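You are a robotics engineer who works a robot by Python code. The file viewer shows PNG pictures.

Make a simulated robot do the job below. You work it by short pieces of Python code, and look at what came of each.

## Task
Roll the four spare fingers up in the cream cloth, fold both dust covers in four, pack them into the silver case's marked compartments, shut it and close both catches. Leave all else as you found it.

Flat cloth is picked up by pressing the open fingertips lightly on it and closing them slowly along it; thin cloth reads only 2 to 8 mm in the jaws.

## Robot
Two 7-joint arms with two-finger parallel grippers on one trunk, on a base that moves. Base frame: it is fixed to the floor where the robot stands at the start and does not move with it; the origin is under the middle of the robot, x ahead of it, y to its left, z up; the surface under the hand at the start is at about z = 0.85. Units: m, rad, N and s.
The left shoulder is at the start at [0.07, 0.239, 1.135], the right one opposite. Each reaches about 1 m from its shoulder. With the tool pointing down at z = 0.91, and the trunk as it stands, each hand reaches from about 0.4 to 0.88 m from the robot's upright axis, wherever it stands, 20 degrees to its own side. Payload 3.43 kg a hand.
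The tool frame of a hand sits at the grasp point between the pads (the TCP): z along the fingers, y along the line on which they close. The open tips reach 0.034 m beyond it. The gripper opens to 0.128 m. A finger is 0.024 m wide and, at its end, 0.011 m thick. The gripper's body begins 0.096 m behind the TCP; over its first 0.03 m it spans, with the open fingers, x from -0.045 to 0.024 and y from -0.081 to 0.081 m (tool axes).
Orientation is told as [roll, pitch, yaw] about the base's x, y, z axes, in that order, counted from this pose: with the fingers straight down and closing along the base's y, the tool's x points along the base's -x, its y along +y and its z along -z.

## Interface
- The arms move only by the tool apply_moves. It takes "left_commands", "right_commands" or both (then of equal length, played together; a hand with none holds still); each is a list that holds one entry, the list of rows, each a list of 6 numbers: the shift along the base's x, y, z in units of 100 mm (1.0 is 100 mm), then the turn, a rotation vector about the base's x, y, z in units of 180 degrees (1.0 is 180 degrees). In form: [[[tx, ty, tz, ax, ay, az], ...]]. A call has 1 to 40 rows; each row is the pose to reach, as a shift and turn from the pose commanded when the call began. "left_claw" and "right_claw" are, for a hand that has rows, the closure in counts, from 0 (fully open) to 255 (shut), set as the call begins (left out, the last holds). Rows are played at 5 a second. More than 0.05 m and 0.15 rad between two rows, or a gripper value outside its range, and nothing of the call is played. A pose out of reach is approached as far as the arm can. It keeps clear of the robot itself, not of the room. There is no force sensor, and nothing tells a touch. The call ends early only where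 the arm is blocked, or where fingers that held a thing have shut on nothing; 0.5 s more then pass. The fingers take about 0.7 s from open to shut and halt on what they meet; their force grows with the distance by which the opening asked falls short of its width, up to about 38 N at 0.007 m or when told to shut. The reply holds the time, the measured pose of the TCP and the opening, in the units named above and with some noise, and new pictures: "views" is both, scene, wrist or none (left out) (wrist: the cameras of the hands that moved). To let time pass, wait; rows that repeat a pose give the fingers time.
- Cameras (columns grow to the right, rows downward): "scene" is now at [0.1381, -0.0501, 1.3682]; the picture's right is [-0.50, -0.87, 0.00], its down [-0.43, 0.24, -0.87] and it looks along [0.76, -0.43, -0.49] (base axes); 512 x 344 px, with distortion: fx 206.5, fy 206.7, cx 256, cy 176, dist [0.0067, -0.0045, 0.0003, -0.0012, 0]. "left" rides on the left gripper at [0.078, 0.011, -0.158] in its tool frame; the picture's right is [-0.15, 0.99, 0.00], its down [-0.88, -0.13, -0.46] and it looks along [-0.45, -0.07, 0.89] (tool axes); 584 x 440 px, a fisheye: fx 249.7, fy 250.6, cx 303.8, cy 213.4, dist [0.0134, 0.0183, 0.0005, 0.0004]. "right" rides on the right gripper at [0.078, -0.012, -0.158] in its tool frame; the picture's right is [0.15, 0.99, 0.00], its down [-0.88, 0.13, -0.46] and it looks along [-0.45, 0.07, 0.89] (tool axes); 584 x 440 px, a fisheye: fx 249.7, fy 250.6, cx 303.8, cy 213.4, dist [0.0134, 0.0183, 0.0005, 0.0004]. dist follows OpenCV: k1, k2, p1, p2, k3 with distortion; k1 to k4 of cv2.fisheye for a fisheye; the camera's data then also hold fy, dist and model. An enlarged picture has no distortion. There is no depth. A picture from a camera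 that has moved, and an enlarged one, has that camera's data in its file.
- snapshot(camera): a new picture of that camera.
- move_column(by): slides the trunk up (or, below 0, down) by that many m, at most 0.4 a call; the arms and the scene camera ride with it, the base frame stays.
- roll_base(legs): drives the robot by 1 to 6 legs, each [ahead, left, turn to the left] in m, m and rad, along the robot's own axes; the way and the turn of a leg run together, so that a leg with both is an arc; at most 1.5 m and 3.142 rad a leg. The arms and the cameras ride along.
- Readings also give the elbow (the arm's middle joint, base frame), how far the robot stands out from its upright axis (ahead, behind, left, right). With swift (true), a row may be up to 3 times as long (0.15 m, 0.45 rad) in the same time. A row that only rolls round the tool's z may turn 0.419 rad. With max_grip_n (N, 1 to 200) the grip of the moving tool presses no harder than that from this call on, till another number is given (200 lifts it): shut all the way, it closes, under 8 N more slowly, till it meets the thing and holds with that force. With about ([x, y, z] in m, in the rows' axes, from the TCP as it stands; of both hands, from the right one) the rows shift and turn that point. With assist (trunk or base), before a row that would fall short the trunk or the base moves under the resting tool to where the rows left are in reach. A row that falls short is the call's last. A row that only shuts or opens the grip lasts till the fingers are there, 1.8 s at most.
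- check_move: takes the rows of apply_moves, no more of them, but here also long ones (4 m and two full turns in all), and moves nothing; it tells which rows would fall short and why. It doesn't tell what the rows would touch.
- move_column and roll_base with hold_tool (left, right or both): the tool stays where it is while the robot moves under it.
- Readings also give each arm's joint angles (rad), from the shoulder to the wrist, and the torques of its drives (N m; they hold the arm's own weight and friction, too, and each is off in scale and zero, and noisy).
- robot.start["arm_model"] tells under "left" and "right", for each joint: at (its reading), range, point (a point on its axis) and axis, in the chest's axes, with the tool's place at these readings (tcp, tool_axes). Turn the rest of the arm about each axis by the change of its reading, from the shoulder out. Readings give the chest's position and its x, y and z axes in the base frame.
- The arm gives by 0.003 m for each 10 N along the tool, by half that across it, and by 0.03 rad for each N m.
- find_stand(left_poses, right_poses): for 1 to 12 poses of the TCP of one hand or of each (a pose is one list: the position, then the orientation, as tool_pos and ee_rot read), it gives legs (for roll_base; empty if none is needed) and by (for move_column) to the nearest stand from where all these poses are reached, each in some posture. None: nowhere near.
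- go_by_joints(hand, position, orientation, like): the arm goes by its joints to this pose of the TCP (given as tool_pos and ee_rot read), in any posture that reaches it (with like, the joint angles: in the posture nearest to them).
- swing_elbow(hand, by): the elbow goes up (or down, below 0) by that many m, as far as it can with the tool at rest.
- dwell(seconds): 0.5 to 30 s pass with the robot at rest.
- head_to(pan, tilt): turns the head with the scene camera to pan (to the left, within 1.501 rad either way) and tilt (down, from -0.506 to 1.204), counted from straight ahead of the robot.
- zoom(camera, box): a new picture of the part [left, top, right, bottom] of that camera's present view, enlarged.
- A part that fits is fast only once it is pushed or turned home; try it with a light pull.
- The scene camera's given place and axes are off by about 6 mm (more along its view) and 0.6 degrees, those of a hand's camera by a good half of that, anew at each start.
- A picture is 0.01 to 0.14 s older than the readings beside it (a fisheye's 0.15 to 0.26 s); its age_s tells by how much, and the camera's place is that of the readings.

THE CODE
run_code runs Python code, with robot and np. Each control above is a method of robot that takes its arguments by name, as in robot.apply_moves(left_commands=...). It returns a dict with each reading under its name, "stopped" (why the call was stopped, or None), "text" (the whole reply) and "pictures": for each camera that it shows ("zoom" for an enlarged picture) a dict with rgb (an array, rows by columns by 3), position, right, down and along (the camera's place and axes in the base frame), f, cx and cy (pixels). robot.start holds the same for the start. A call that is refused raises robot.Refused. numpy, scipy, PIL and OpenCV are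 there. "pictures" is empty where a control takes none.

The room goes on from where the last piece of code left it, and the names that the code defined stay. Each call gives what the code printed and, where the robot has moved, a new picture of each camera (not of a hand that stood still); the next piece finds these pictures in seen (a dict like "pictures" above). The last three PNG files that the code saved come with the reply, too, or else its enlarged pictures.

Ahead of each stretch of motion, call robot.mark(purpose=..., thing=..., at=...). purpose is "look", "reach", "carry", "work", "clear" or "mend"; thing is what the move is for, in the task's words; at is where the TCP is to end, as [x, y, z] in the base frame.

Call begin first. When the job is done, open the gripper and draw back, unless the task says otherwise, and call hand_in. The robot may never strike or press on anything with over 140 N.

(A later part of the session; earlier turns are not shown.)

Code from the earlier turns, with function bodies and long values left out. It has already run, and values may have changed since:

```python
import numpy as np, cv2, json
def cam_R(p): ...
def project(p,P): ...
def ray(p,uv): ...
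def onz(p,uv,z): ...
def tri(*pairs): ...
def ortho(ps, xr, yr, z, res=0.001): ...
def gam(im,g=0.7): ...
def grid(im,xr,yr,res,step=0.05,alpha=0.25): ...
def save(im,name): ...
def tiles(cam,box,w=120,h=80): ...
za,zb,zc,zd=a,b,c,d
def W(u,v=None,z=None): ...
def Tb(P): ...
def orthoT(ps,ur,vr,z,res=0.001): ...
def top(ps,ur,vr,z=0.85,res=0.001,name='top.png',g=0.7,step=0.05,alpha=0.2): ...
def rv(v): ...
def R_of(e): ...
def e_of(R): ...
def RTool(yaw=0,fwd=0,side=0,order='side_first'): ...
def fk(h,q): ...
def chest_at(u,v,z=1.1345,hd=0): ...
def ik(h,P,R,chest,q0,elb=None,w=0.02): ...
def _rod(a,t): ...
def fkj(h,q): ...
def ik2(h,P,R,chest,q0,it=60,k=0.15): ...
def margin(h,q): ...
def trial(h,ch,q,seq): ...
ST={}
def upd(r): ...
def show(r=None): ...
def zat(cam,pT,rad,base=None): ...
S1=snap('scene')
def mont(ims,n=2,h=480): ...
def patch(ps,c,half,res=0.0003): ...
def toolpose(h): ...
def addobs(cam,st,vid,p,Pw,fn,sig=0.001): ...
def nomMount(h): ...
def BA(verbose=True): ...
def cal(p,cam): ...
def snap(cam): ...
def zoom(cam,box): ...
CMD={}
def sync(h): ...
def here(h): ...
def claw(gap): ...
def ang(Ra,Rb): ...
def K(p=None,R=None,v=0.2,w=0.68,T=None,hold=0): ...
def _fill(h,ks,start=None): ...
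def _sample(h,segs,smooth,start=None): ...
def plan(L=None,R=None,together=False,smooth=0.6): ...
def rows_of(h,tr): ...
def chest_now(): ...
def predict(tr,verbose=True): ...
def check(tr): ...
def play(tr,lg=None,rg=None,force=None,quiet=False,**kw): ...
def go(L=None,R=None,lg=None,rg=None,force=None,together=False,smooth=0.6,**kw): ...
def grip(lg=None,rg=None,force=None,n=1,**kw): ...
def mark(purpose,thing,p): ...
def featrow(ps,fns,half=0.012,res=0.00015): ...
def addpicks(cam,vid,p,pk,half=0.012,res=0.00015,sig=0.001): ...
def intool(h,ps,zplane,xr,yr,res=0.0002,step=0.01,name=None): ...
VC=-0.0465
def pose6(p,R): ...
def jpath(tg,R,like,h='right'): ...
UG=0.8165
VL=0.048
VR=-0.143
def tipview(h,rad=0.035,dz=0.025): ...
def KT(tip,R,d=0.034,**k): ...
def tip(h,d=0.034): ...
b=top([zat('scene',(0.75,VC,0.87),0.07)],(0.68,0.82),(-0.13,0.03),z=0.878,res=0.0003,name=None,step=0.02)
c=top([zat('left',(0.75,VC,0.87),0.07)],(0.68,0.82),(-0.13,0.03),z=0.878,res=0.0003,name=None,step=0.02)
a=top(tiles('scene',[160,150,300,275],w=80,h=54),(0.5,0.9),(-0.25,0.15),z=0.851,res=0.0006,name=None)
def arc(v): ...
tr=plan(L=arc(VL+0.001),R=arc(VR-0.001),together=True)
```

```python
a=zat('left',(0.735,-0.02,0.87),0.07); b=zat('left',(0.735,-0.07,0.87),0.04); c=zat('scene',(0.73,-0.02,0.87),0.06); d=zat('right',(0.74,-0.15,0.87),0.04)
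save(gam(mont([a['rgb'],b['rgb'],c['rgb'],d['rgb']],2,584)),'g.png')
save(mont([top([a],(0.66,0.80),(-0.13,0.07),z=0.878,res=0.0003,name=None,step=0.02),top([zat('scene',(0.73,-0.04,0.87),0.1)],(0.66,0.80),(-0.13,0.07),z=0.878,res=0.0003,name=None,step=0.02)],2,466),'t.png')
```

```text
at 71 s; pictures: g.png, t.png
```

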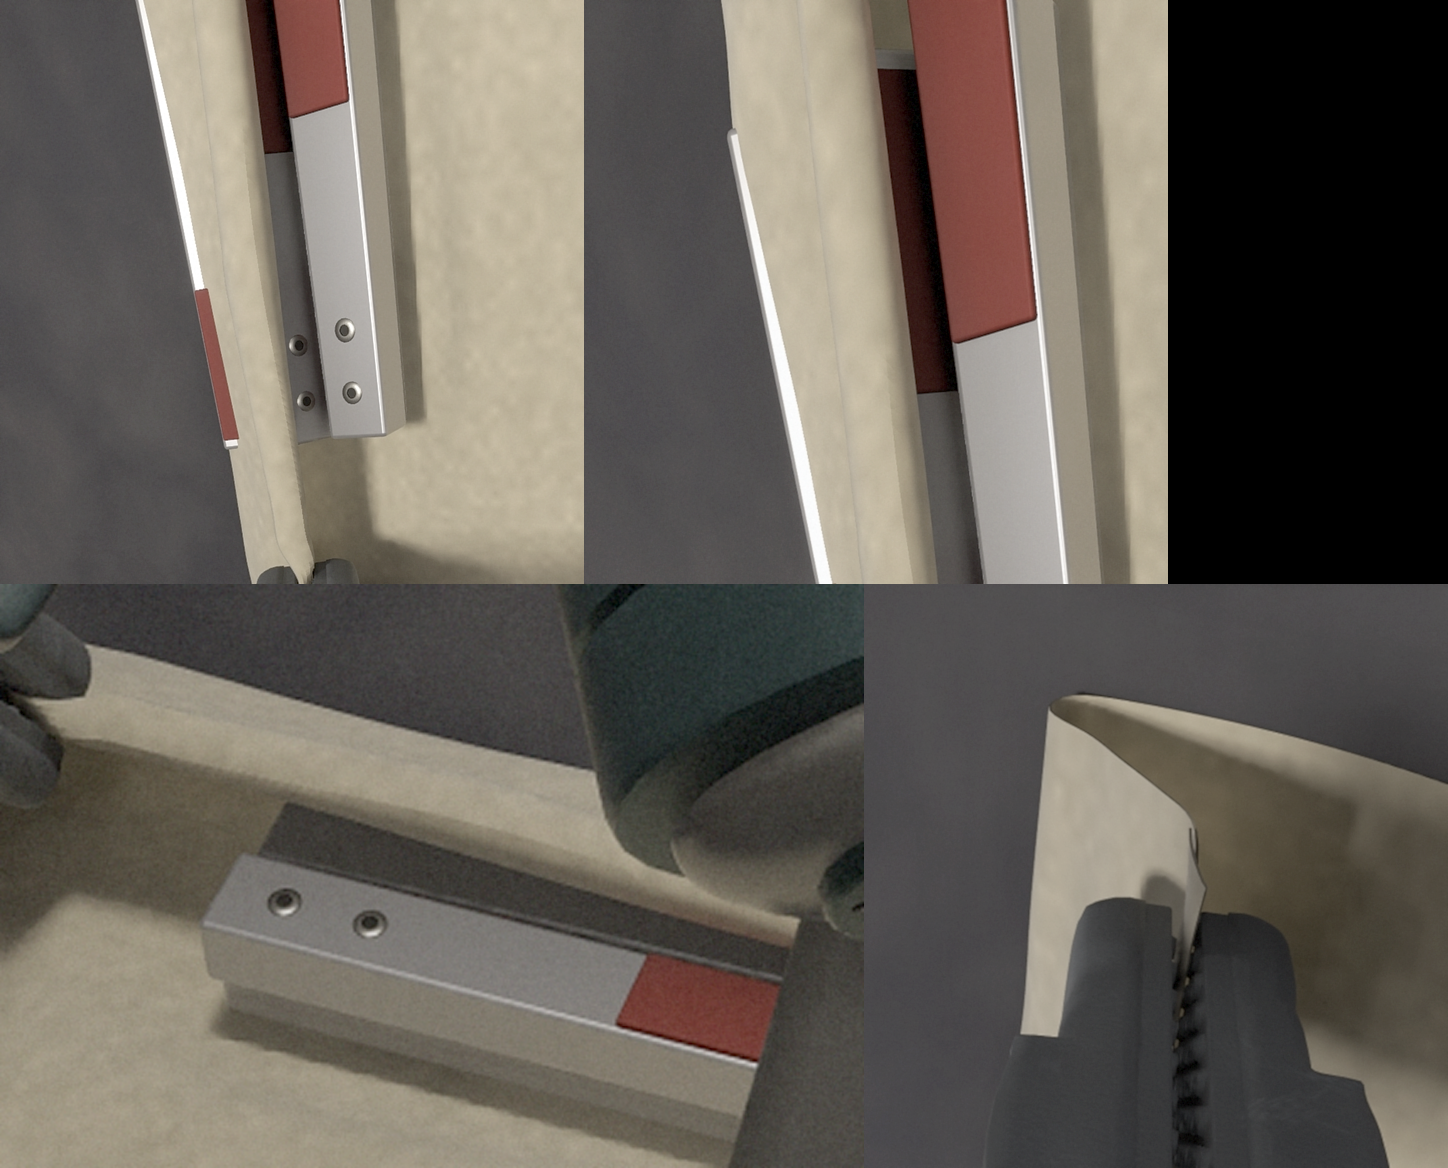

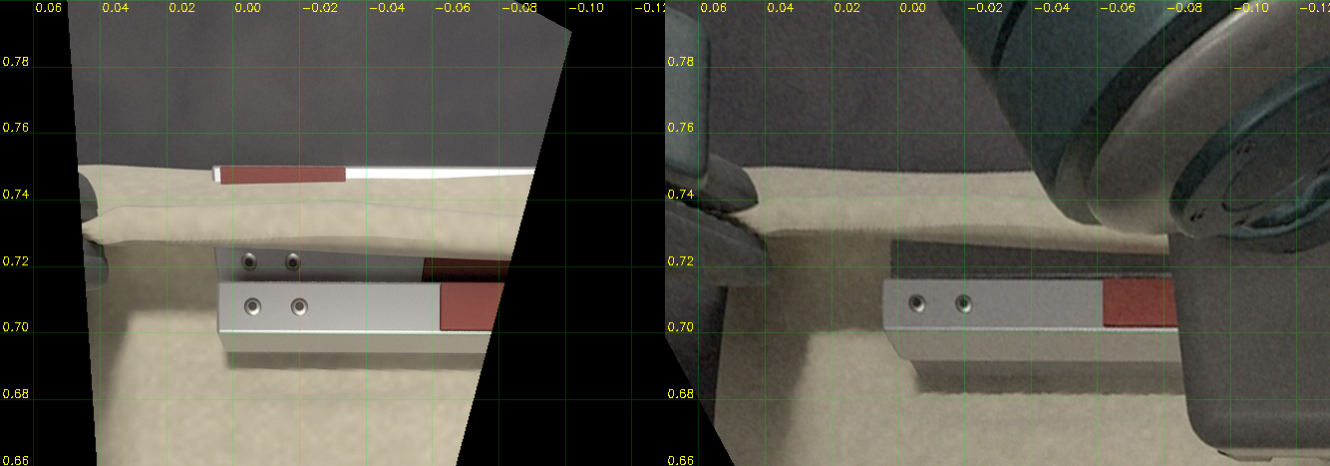

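```python
r=upd(robot.dwell(seconds=0.5)); show()
a=zat('left',(0.735,-0.02,0.87),0.06); c=zat('scene',(0.73,-0.02,0.87),0.05); d=zat('right',(0.74,-0.15,0.87),0.04)
save(gam(mont([a['rgb'],c['rgb']],2,584),0.6),'g.png')
save(mont([top([a],(0.66,0.80),(-0.13,0.07),z=0.878,res=0.0003,name=None,step=0.02),top([zat('scene',(0.73,-0.04,0.87),0.1)],(0.66,0.80),(-0.13,0.07),z=0.878,res=0.0003,name=None,step=0.02)],2,466),'t.png')
print(Tb(a['position']),Tb(c['position']),a['age_s'],c['age_s'])
```

```text
l tcp [0.7088 0.0504 0.9131] gap 0.0036 q [ 1.7   1.14 -1.79  2.52 -2.14  1.39 -0.12] elb [0.491 0.371 1.155]
r tcp [ 0.7072 -0.1442  0.9133] gap 0.002 q [ 1.69  0.01 -1.72  2.07  1.14 -1.63  0.51] elb [ 0.709 -0.455  1.181]
t 71.0 stopped None
[ 0.6195 -0.0291  1.0425] [ 0.3437 -0.2198  1.3512] 0.206 0.022
at 71 s; pictures: scene, g.png, t.png
```

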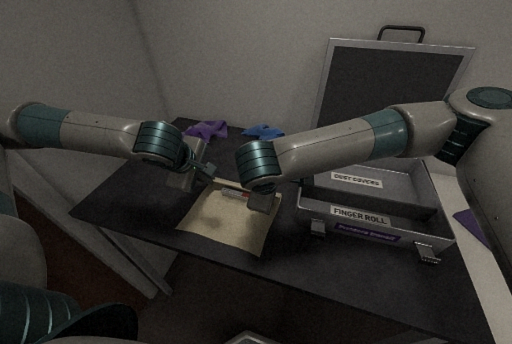

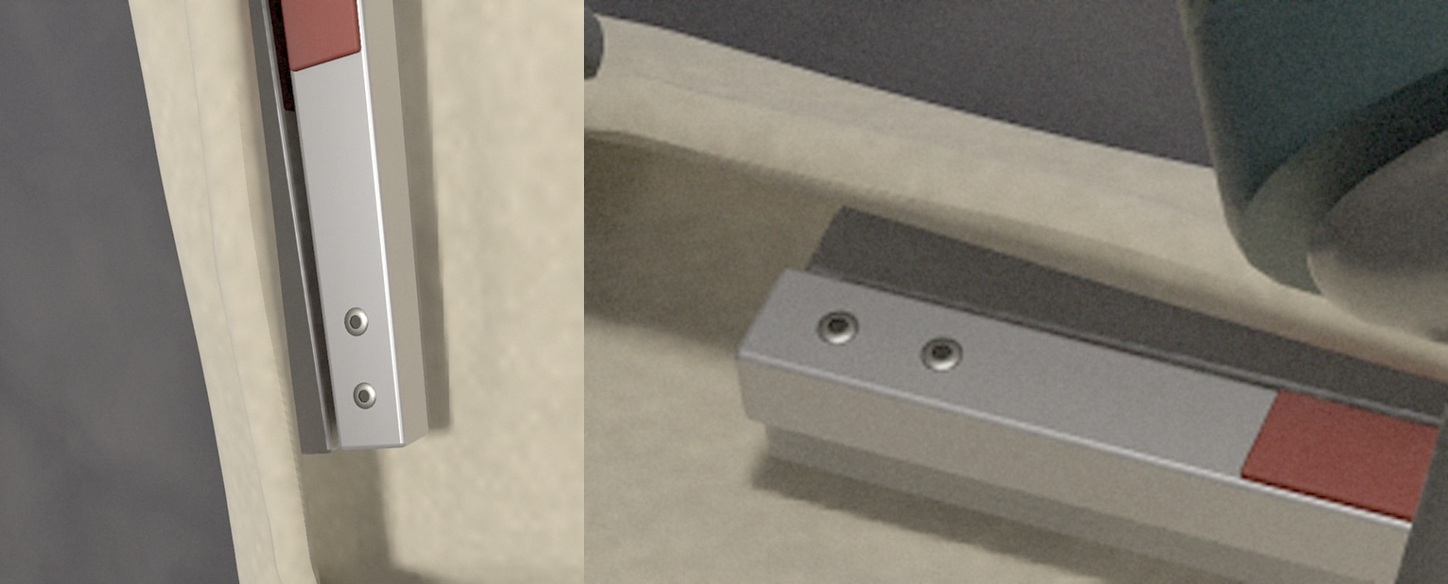

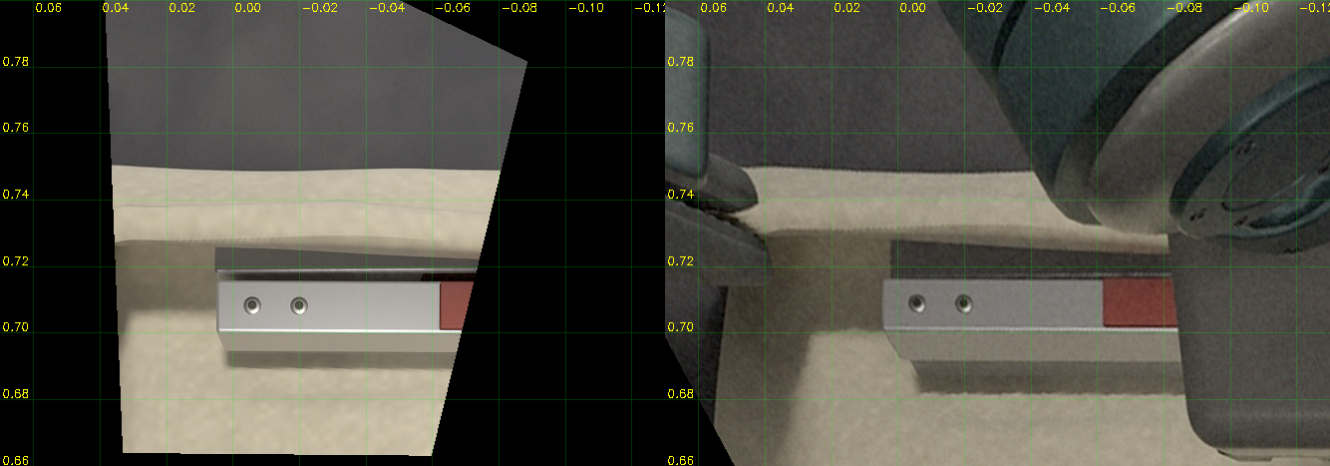

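```python
def out(v,dv): return [KT((0.70,v,0.888),RTool(90,-21),v=0.04),KT((0.672,v,0.892),RTool(90,-10),v=0.05),KT((0.675,v+dv,0.93),RTool(90,-5),v=0.08)]
tr=plan(L=out(VL+0.001,0.01),R=out(VR-0.001,0),together=True); predict(tr); print(check(tr))
mark('work','cream cloth',Tb(tr['right'][-1][0]))
play(tr,lg=0.008,rg=0.007)
a=zat('left',(0.72,-0.02,0.87),0.07); c=zat('scene',(0.72,-0.047,0.87),0.13); d=zat('right',(0.72,-0.15,0.87),0.05)
save(gam(mont([a['rgb'],d['rgb'],c['rgb']],3,500),0.6),'g.png')
print('lid',[Tb(tri((cal(zc,'scene'),p0),(cal(S1,'scene'),p1))[0]) for p0,p1 in [((45,95),(328,39)),((452,71),(472,47))]])
```

```text
left rows 11 model err 0.013 margin 0.03 elbow v max 0.37 zmin 1.15 q [ 1.84  1.09 -1.68  2.31 -1.48  1.56 -0.36]
right rows 11 model err 0.000 margin 0.39 elbow v max -0.45 zmin 1.18 q [ 1.75  0.07 -1.58  1.9   1.66 -1.53  0.26]
every row is in reach
l at [0.6723 0.0594 0.963 ] err mm [ 0.3  0.4 -0.9] 0.002 gap 0.0089 elb [0.5  0.36 1.2 ] q [ 1.87  1.1  -1.73  2.32 -1.48  1.53 -0.36] t 74.4
r at [ 0.6724 -0.1444  0.9638] err mm [ 0.3 -0.4 -0.1] 0.004 gap 0.0059 elb [ 0.71 -0.48  1.19] q [ 1.69  0.06 -1.51  1.9   1.62 -1.62  0.27] t 74.4
lid [array([ 1.0592, -0.2098,  1.2135]), array([ 1.019 , -0.5347,  1.2245])]
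at 74 s; pictures: scene, right, left, g.png
```

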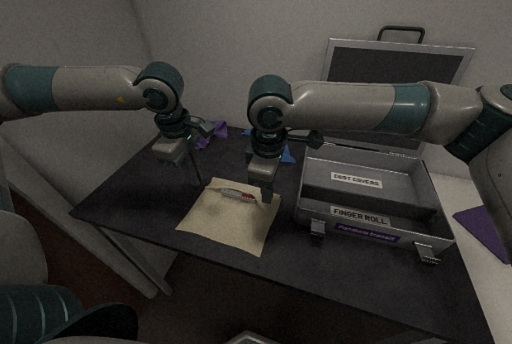

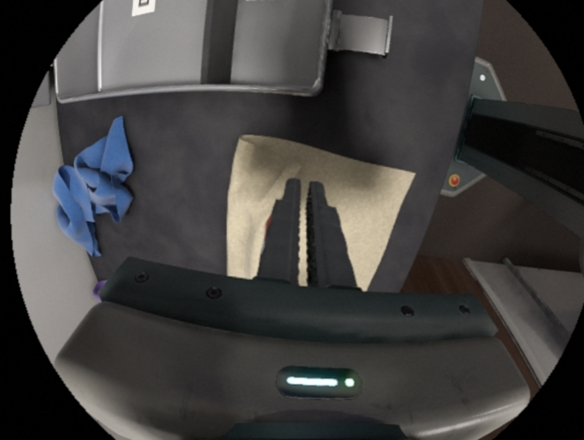

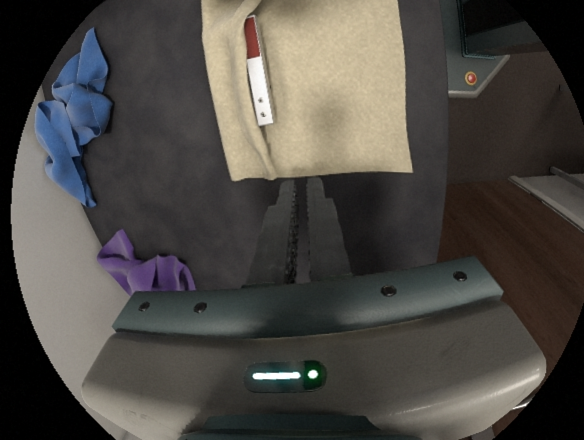

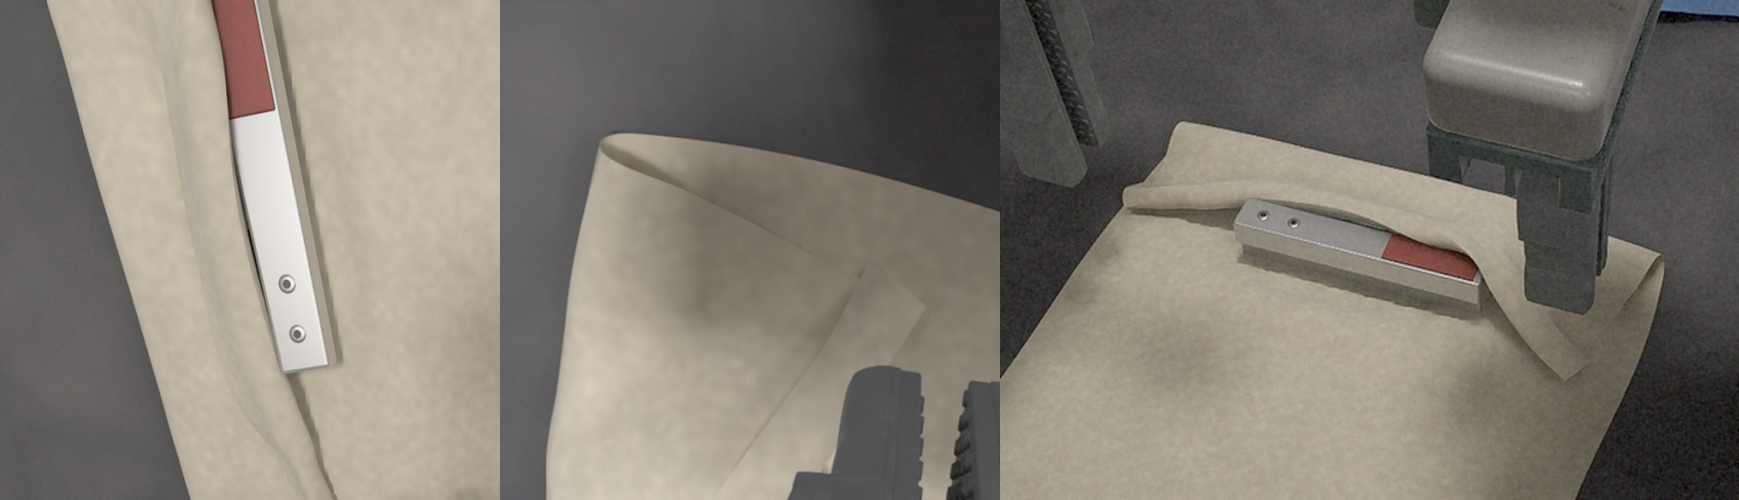

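```python
a=zat('left',(0.715,0.045,0.86),0.035); b=zat('left',(0.72,-0.09,0.87),0.045); c=zat('scene',(0.72,0.035,0.86),0.04); d=zat('scene',(0.72,-0.07,0.87),0.05); e=zat('right',(0.69,-0.12,0.86),0.04); f=zat('scene',(0.69,-0.14,0.86),0.045)
def stretch(im,lo=1,hi=99.8):
    g=im.astype(float); m=g.mean(2); a_,b_=np.percentile(m[m>np.percentile(m,100)*0.35],[lo,hi]); return np.clip((g-a_*0.8)/(b_*1.05-a_*0.8)*255,0,255).astype(np.uint8)
save(mont([stretch(x['rgb']) for x in(a,b,e,c,d,f)],3,480),'g.png')
TLx=[zat('left',(u_,v_,0.86),0.05) for u_ in(0.66,0.73) for v_ in(0.05,-0.02,-0.09)]
save(mont([top(TLx,(0.63,0.79),(-0.19,0.1),z=0.86,res=0.0004,name=None,step=0.02),top(tiles('scene',[165,165,295,262],w=80,h=54),(0.54,0.79),(-0.19,0.1),z=0.851,res=0.0004,name=None,step=0.02)],2,500),'t.png')
```

```text
at 74 s; pictures: t.png
```

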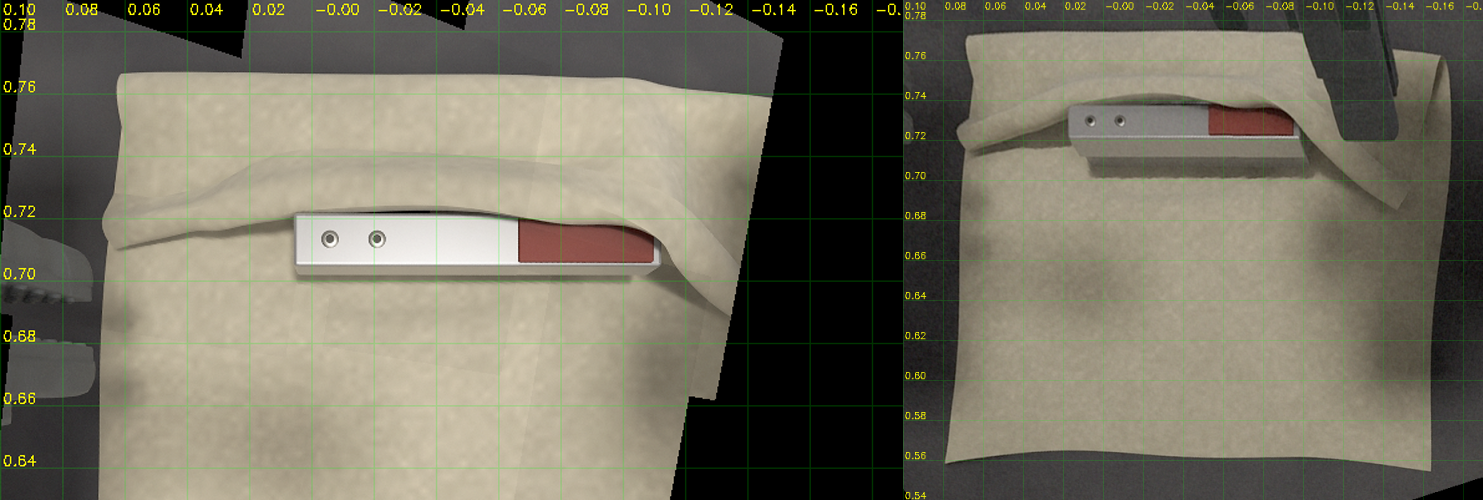

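View /workdir/runs/start0/g.png

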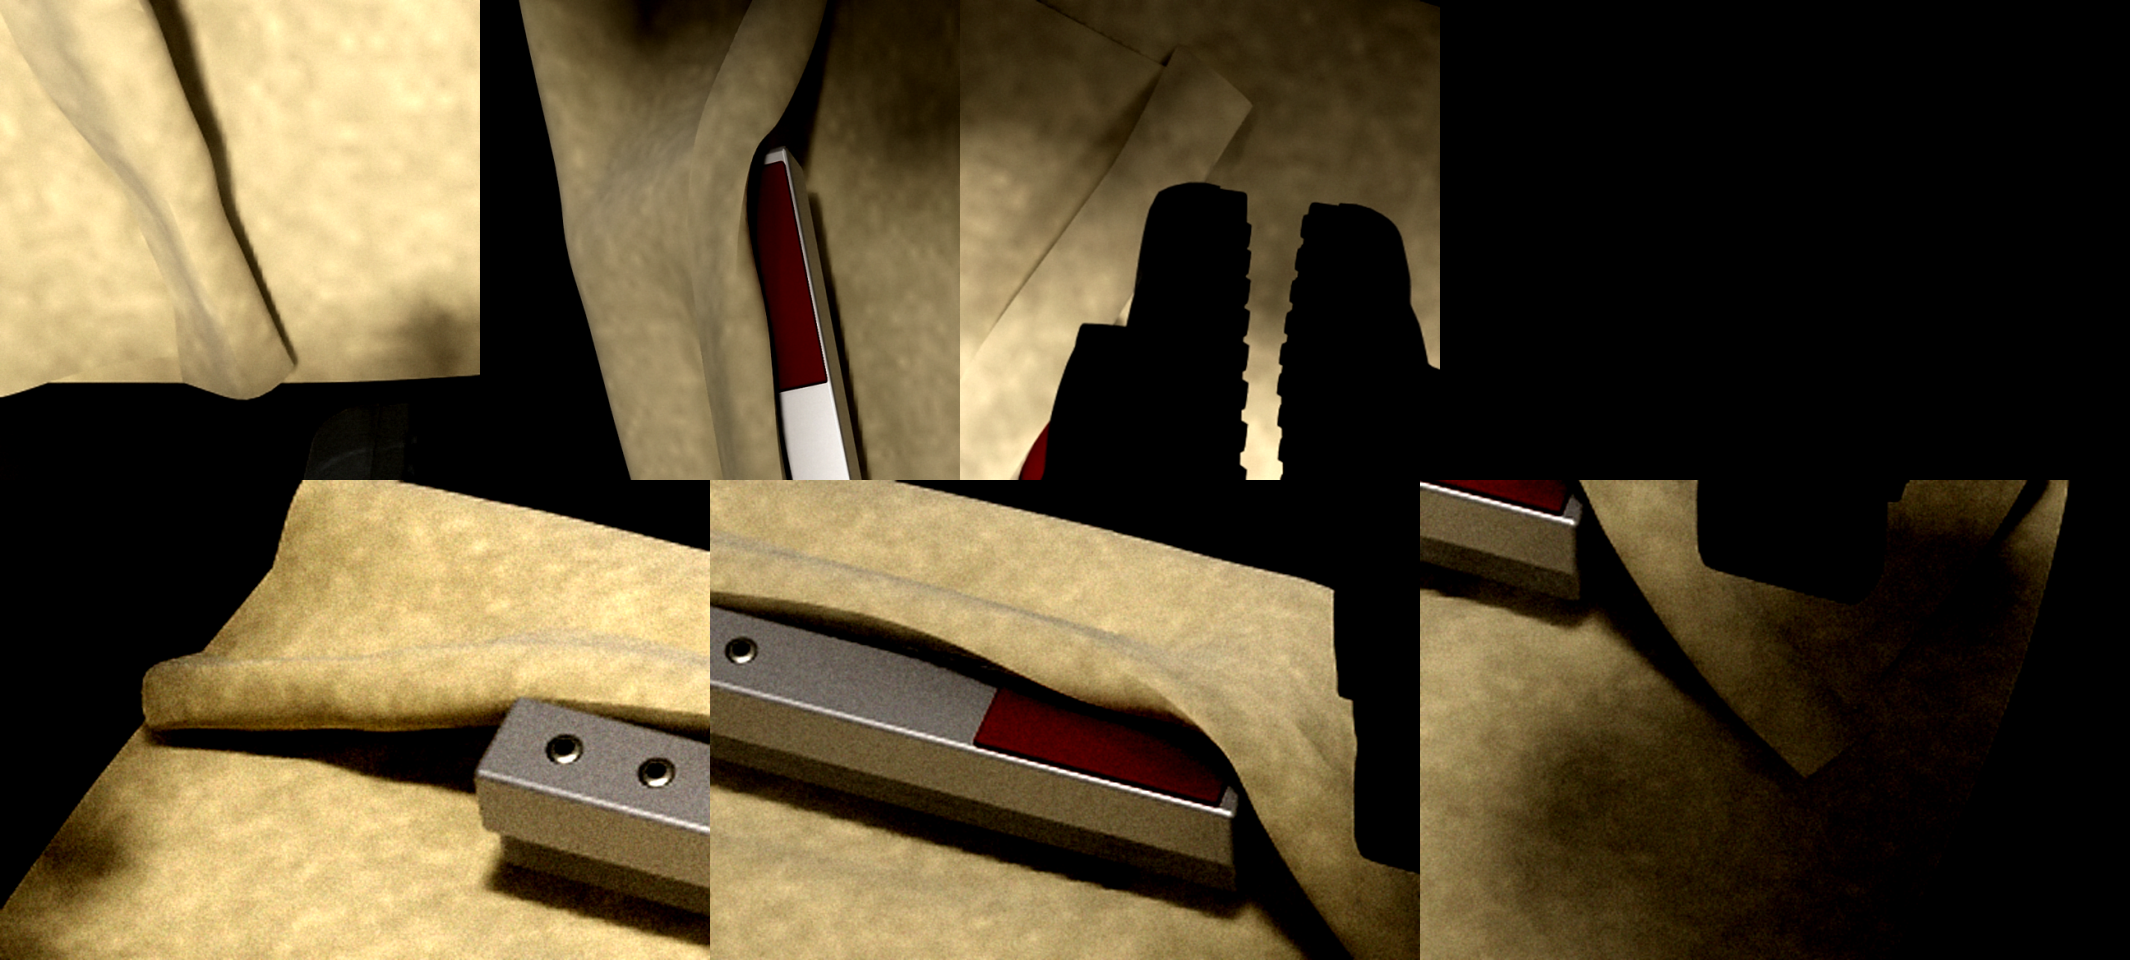

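```python
Rb=RTool(90,15)
tr=plan(L=[K((0.62,0.10,0.965),RTool(35),v=0.12)],R=[K(None,T=0.5),KT((0.727,-0.05,0.915),Rb,v=0.12),KT((0.726,-0.05,0.897),Rb,v=0.05)]); predict(tr); print(check(tr))
for p_,R_ in [((0.575,0.05,0.886),RTool(0)),((0.575,0.05,0.886),RTool(0,15)),((0.575,0.05,0.886),RTool(0,0,-10))]:
    print(ik2('left',W(p_),R_,chest_now(),ST['left_joint angles'],k=0.02))
```

```text
left rows 13 model err 0.000 margin 0.14 elbow v max 0.39 zmin 1.18 q [ 1.86  1.23 -1.68  2.37 -1.39  1.62 -1.39]
right rows 13 model err 0.000 margin 0.22 elbow v max -0.37 zmin 1.15 q [ 1.62 -0.18 -1.57  1.2   1.87 -1.63 -0.19]
every row is in reach
(array([ 1.6475,  1.1546, -1.7127,  2.4833, -1.6145,  1.5088, -1.7373]), np.float64(0.026424450733815275), np.float64(0.07461439443836258), array([0.4868, 0.3767, 1.1444]))
(array([ 1.6388,  1.0897, -1.7249,  2.3756, -1.3668,  1.5614, -1.866 ]), np.float64(2.897767167584095e-16), np.float64(3.143643306358417e-16), array([0.5109, 0.3627, 1.1439]))
(array([ 1.7248,  1.0074, -1.8235,  2.4833, -1.6318,  1.6137, -1.583 ]), np.float64(0.028772309319777395), np.float64(0.0871598979710089), array([0.538 , 0.3432, 1.1647]))
at 74 s; pictures: scene
```

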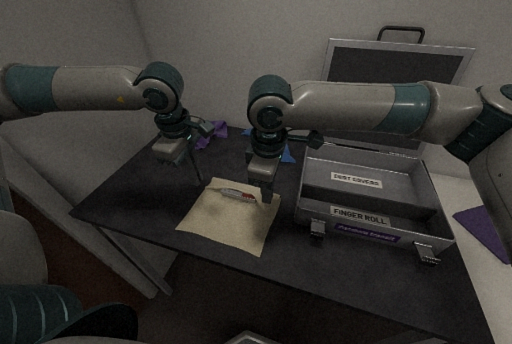

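```python
tr=plan(L=[K((0.635,0.085,0.965),RTool(10),v=0.12)],R=[K(None,T=0.6),KT((0.727,-0.05,0.92),Rb,v=0.12),KT((0.726,-0.05,0.897),Rb,v=0.05)]); predict(tr); print(check(tr))
mark('mend','cream cloth',Tb(tr['right'][-1][0]))
play(tr,lg=0.03,rg=0.03)
a=zat('right',(0.725,-0.07,0.875),0.04); b=zat('left',(0.725,-0.02,0.875),0.05); c=zat('scene',(0.72,-0.04,0.88),0.06)
save(gam(mont([a['rgb'],b['rgb'],c['rgb']],3,520),0.9),'g.png')
```

```text
left rows 14 model err 0.000 margin 0.17 elbow v max 0.38 zmin 1.18 q [ 1.84  1.18 -1.67  2.34 -1.39  1.61 -1.8 ]
right rows 14 model err 0.000 margin 0.22 elbow v max -0.37 zmin 1.16 q [ 1.62 -0.18 -1.57  1.2   1.88 -1.62 -0.19]
every row is in reach
l at [0.6346 0.0852 0.9646] err mm [-0.4  0.2 -0.4] 0.004 gap 0.03 elb [0.47 0.38 1.18] q [ 1.86  1.19 -1.68  2.35 -1.39  1.61 -1.81] t 77.7
r at [ 0.7346 -0.0502  0.9305] err mm [-0.2 -0.2  0.7] 0.004 gap 0.03 elb [ 0.7  -0.38  1.14] q [ 1.56 -0.18 -1.48  1.21  1.79 -1.7  -0.16] t 77.7
at 78 s; pictures: scene, right, left, g.png
```

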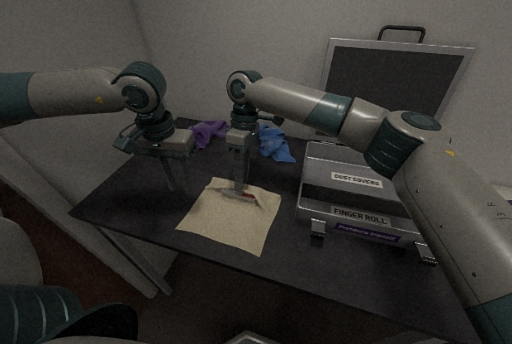

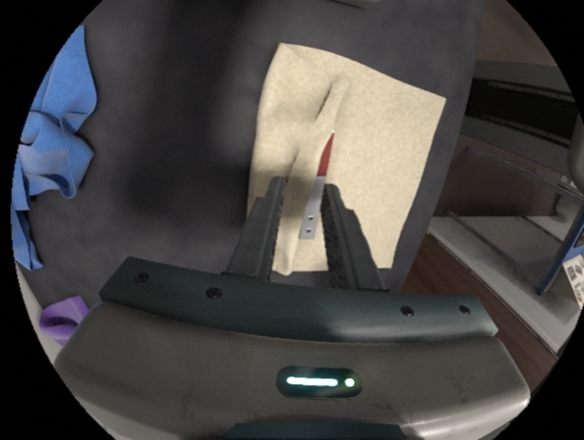

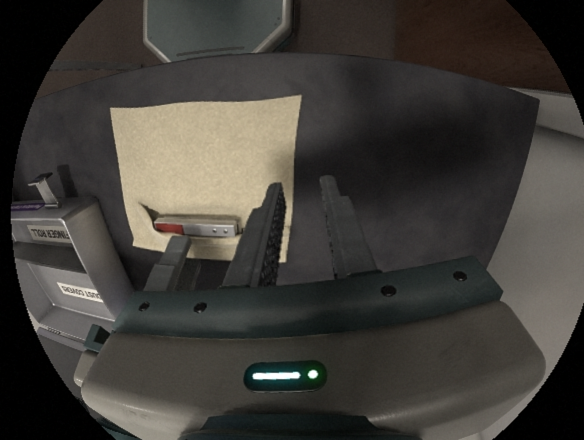

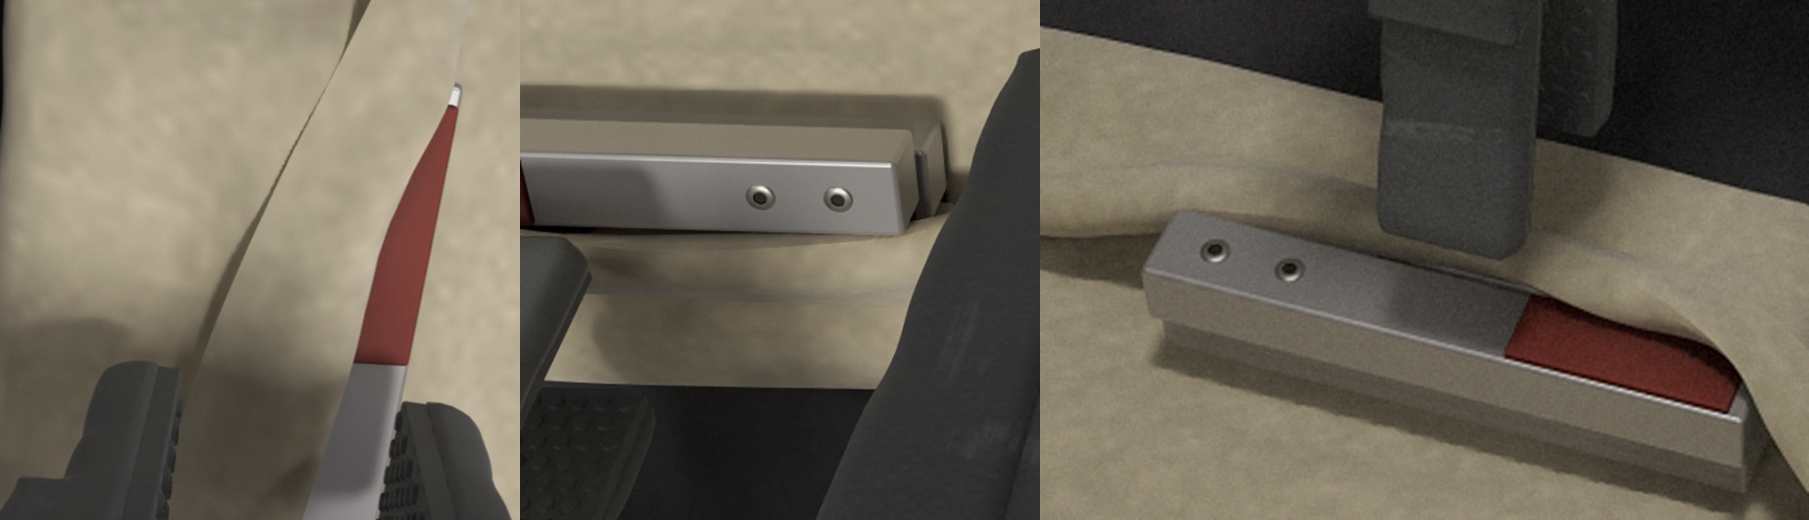

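```python
def enh(im,sig=25,k=3.0):
    g=im.astype(np.float32); g=cv2.GaussianBlur(g,(0,0),1.0); m=cv2.GaussianBlur(g,(0,0),sig); base=255*(g/255)**0.7
    return np.clip(base+k*(g-m),0,255).astype(np.uint8)
a=zat('right',(0.697,-0.148,0.855),0.02); b=zat('right',(0.73,-0.085,0.875),0.02); c=zat('scene',(0.715,0.062,0.858),0.022); d=zat('left',(0.715,0.06,0.858),0.025); e=zat('right',(0.72,0.05,0.86),0.03); f=zat('scene',(0.697,-0.148,0.855),0.025)
save(mont([enh(x['rgb'],k=1.5) for x in(a,b,f,c,d,e)],3,480),'g2.png')
```

```text
at 78 s; pictures: g2.png
```

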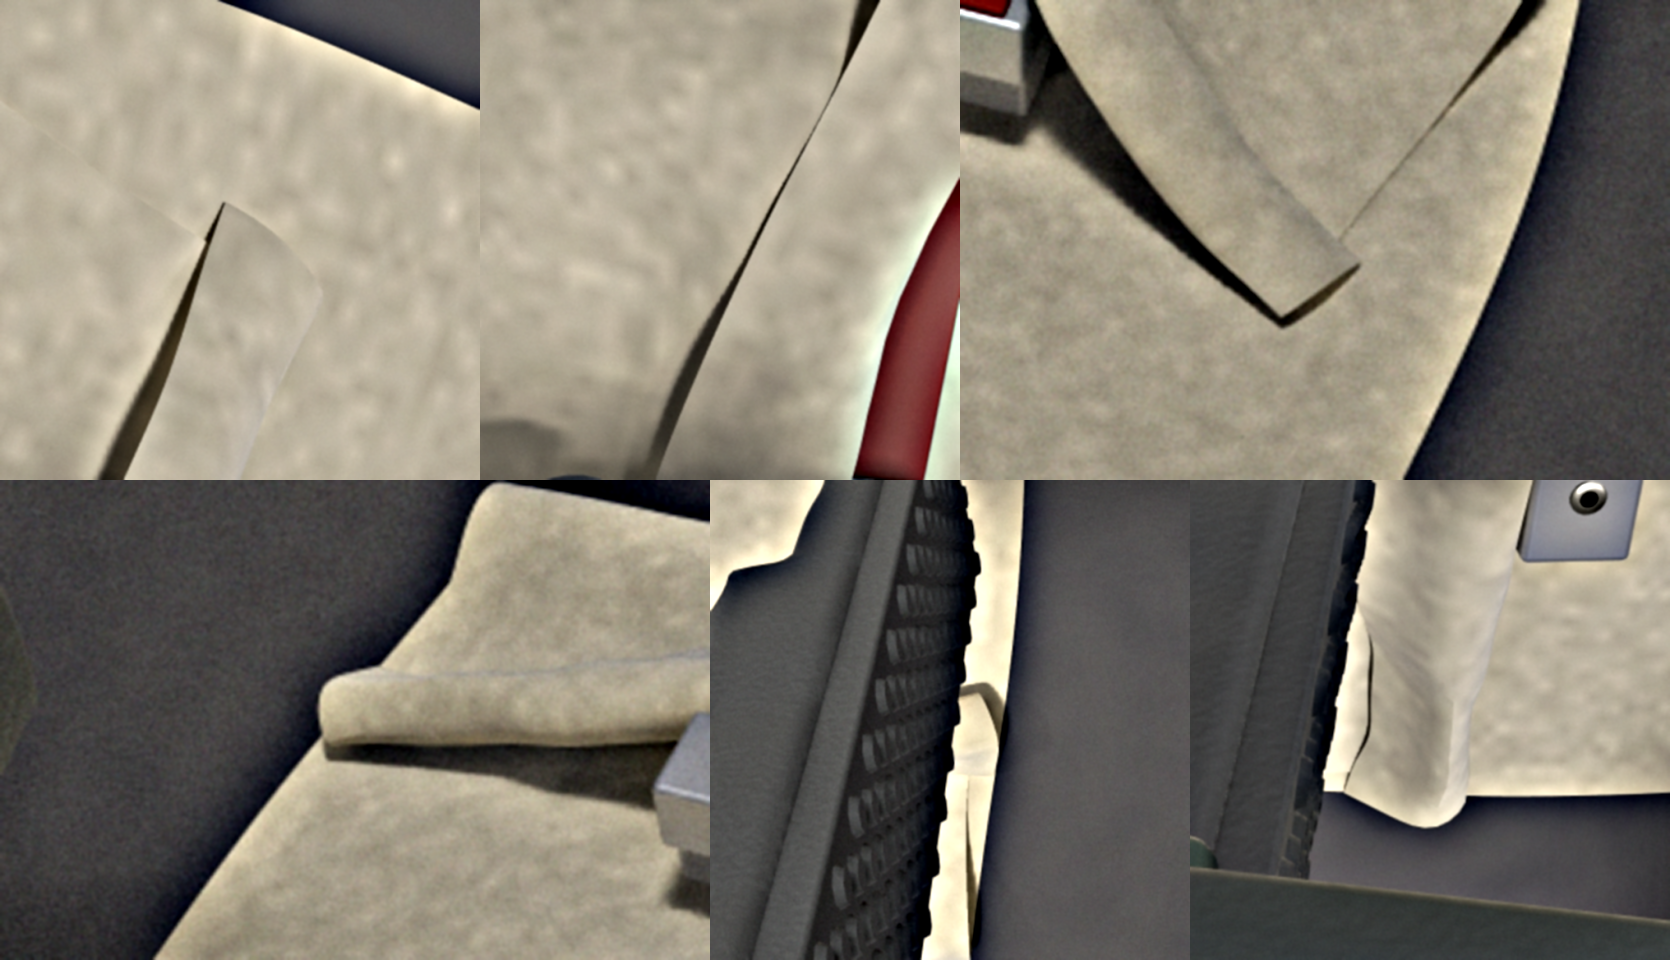

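```python
Rb=RTool(90,17)
mark('mend','cream cloth',(0.732,-0.05,0.909))
go(R=[KT((0.730,-0.05,0.885),Rb,v=0.05),KT((0.730,-0.05,0.8755),Rb,v=0.03)],smooth=0.4)
go(R=[KT((0.7225,-0.05,0.8772),Rb,T=0.6)],rg=0,force=7,smooth=0.4)
a=zat('right',(0.725,-0.07,0.875),0.04); b=zat('left',(0.725,-0.02,0.875),0.05); c=zat('scene',(0.72,-0.04,0.88),0.06)
save(gam(mont([a['rgb'],b['rgb'],c['rgb']],3,520),0.9),'g.png')
```

```text
r at [ 0.7399 -0.0498  0.9085] err mm [-0.1  0.2  0.5] 0.005 gap 0.0304 elb [ 0.7  -0.37  1.12] q [ 1.54 -0.19 -1.51  1.16  1.8  -1.68 -0.21] t 79.0
r at [ 0.7326 -0.0501  0.9099] err mm [ 0.2 -0.1  0.2] 0.005 gap 0.0 elb [ 0.7  -0.38  1.12] q [ 1.54 -0.18 -1.51  1.19  1.8  -1.68 -0.18] t 82.3
at 82 s; pictures: scene, right, g.png
```

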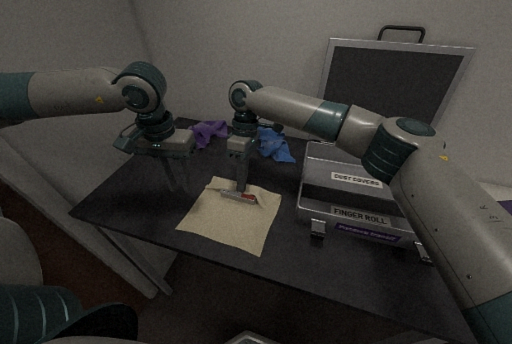

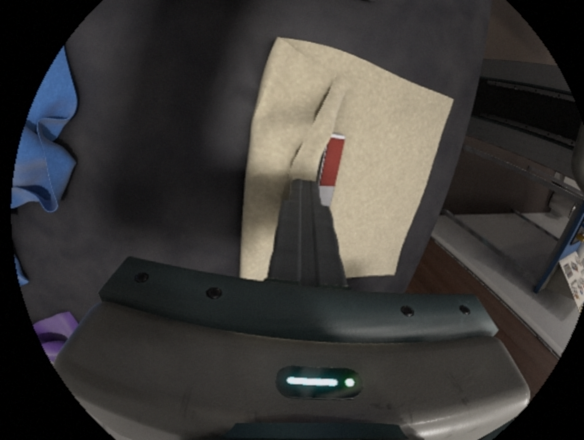

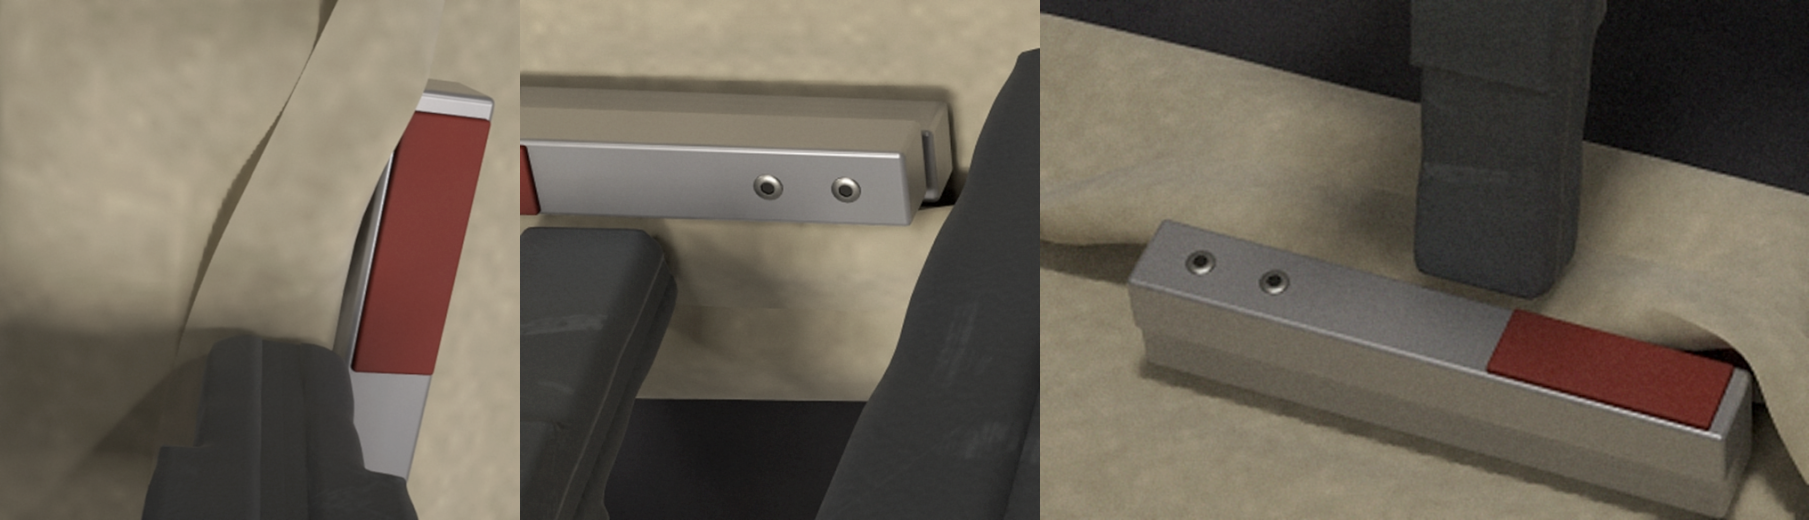

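```python
RL=RTool(85,0,10); RR=RTool(65,0,-10)
tr=plan(L=[K(None,T=0.8),KT((0.70,0.05,0.915),RTool(60,0,8),v=0.1),KT((0.72,0.035,0.895),RL,v=0.06)],R=[KT((0.727,-0.052,0.90),RTool(90,12),T=0.8),KT((0.71,-0.12,0.91),RTool(72,3,-7),v=0.1),KT((0.705,-0.127,0.895),RR,v=0.06)],together=True); predict(tr); print(check(tr))
mark('mend','cream cloth',Tb(tr['right'][-1][0]))
play(tr,lg=0.034,rg=0.034)
a=zat('left',(0.72,0.02,0.865),0.04); b=zat('right',(0.705,-0.127,0.86),0.04); c=zat('scene',(0.72,-0.047,0.865),0.12)
save(mont([enh(a['rgb'],k=0.8),enh(b['rgb'],k=0.8),enh(c['rgb'],k=0.8)],3,520),'g2.png')
TSx=tiles('scene',[190,165,295,232],w=70,h=47)
save(mont([top(TSx,(0.66,0.79),(-0.19,0.09),z=0.862,res=0.0003,name=None,step=0.02),top([a,b],(0.66,0.79),(-0.19,0.09),z=0.862,res=0.0003,name=None,step=0.02)],1,433),'t.png')
```

```text
left rows 17 model err 0.000 margin 0.17 elbow v max 0.38 zmin 1.17 q [ 1.74  1.05 -1.71  2.1  -1.41  1.39 -0.63]
right rows 17 model err 0.000 margin 0.22 elbow v max -0.37 zmin 1.12 q [ 1.65  0.15 -1.59  1.83  1.62 -1.37  0.55]
every row is in reach
l at [0.7197 0.0406 0.9279] err mm [-0.3 -0.3 -0.6] 0.002 gap 0.034 elb [0.52 0.35 1.18] q [ 1.77  1.06 -1.74  2.11 -1.4   1.38 -0.63] t 86.2
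r at [ 0.7047 -0.1329  0.9287] err mm [-0.3  0.   0.2] 0.003 gap 0.034 elb [ 0.71 -0.51  1.14] q [ 1.59  0.14 -1.51  1.84  1.58 -1.45  0.57] t 86.2
at 86 s; pictures: scene, right, left, g2.png, t.png
```

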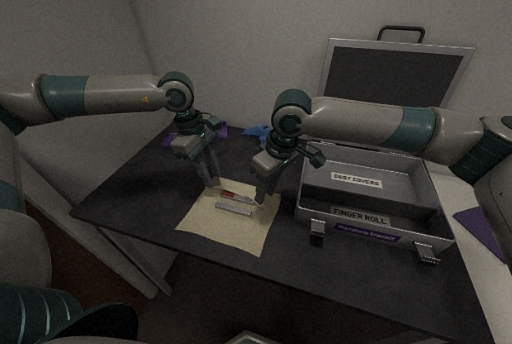

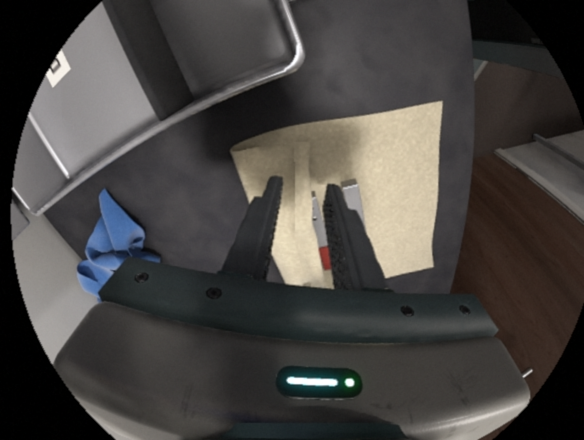

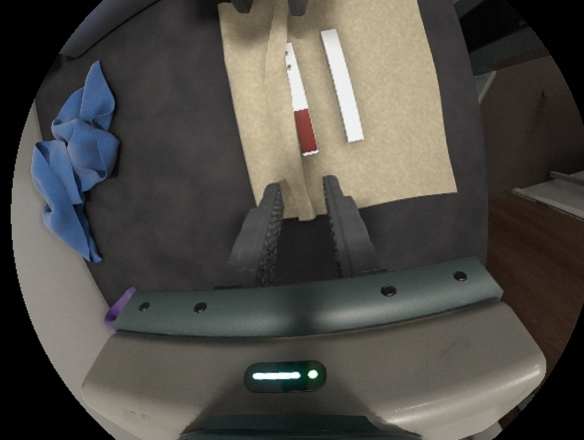

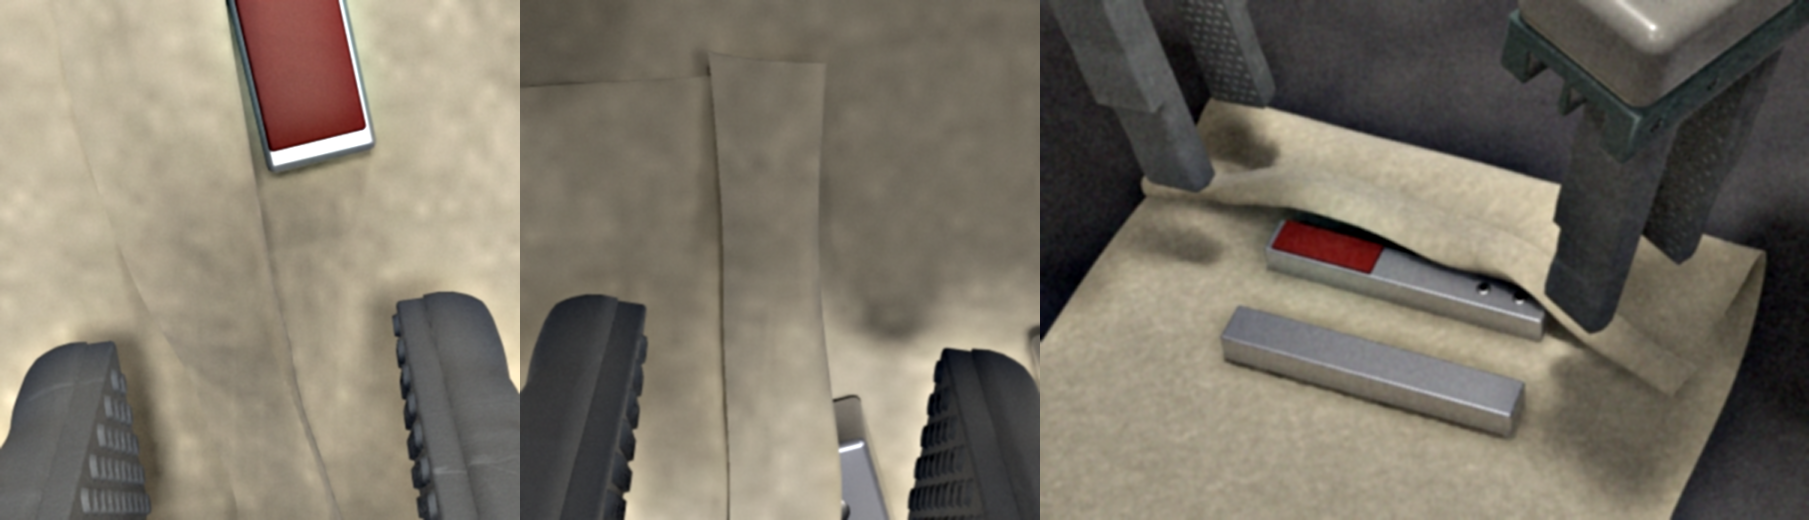

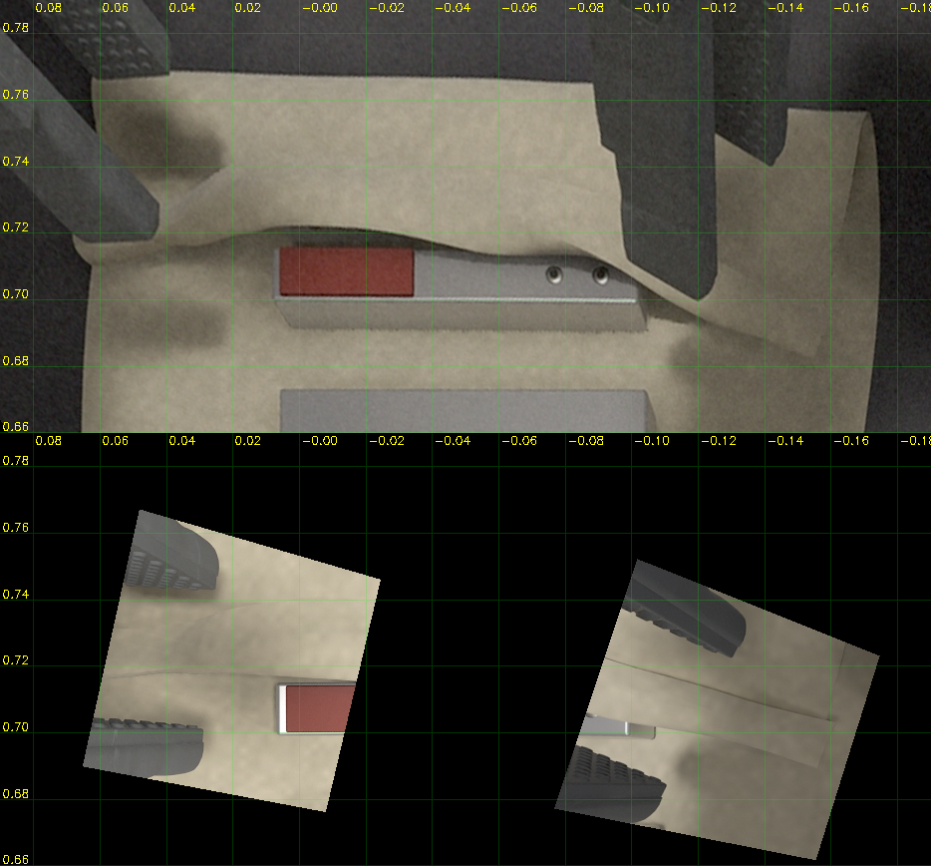

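```python
zl=zat('left',(0.665,-0.05,0.864),0.065); zs=zat('scene',(0.68,-0.05,0.864),0.07)
save(np.vstack([top([z],(0.64,0.73),(VC-0.08,VC+0.08),z=0.865,res=0.0002,name=None,step=0.01)[:449,:799] for z in(zl,zs)]),'t.png')
```

```text
at 86 s; pictures: t.png
```

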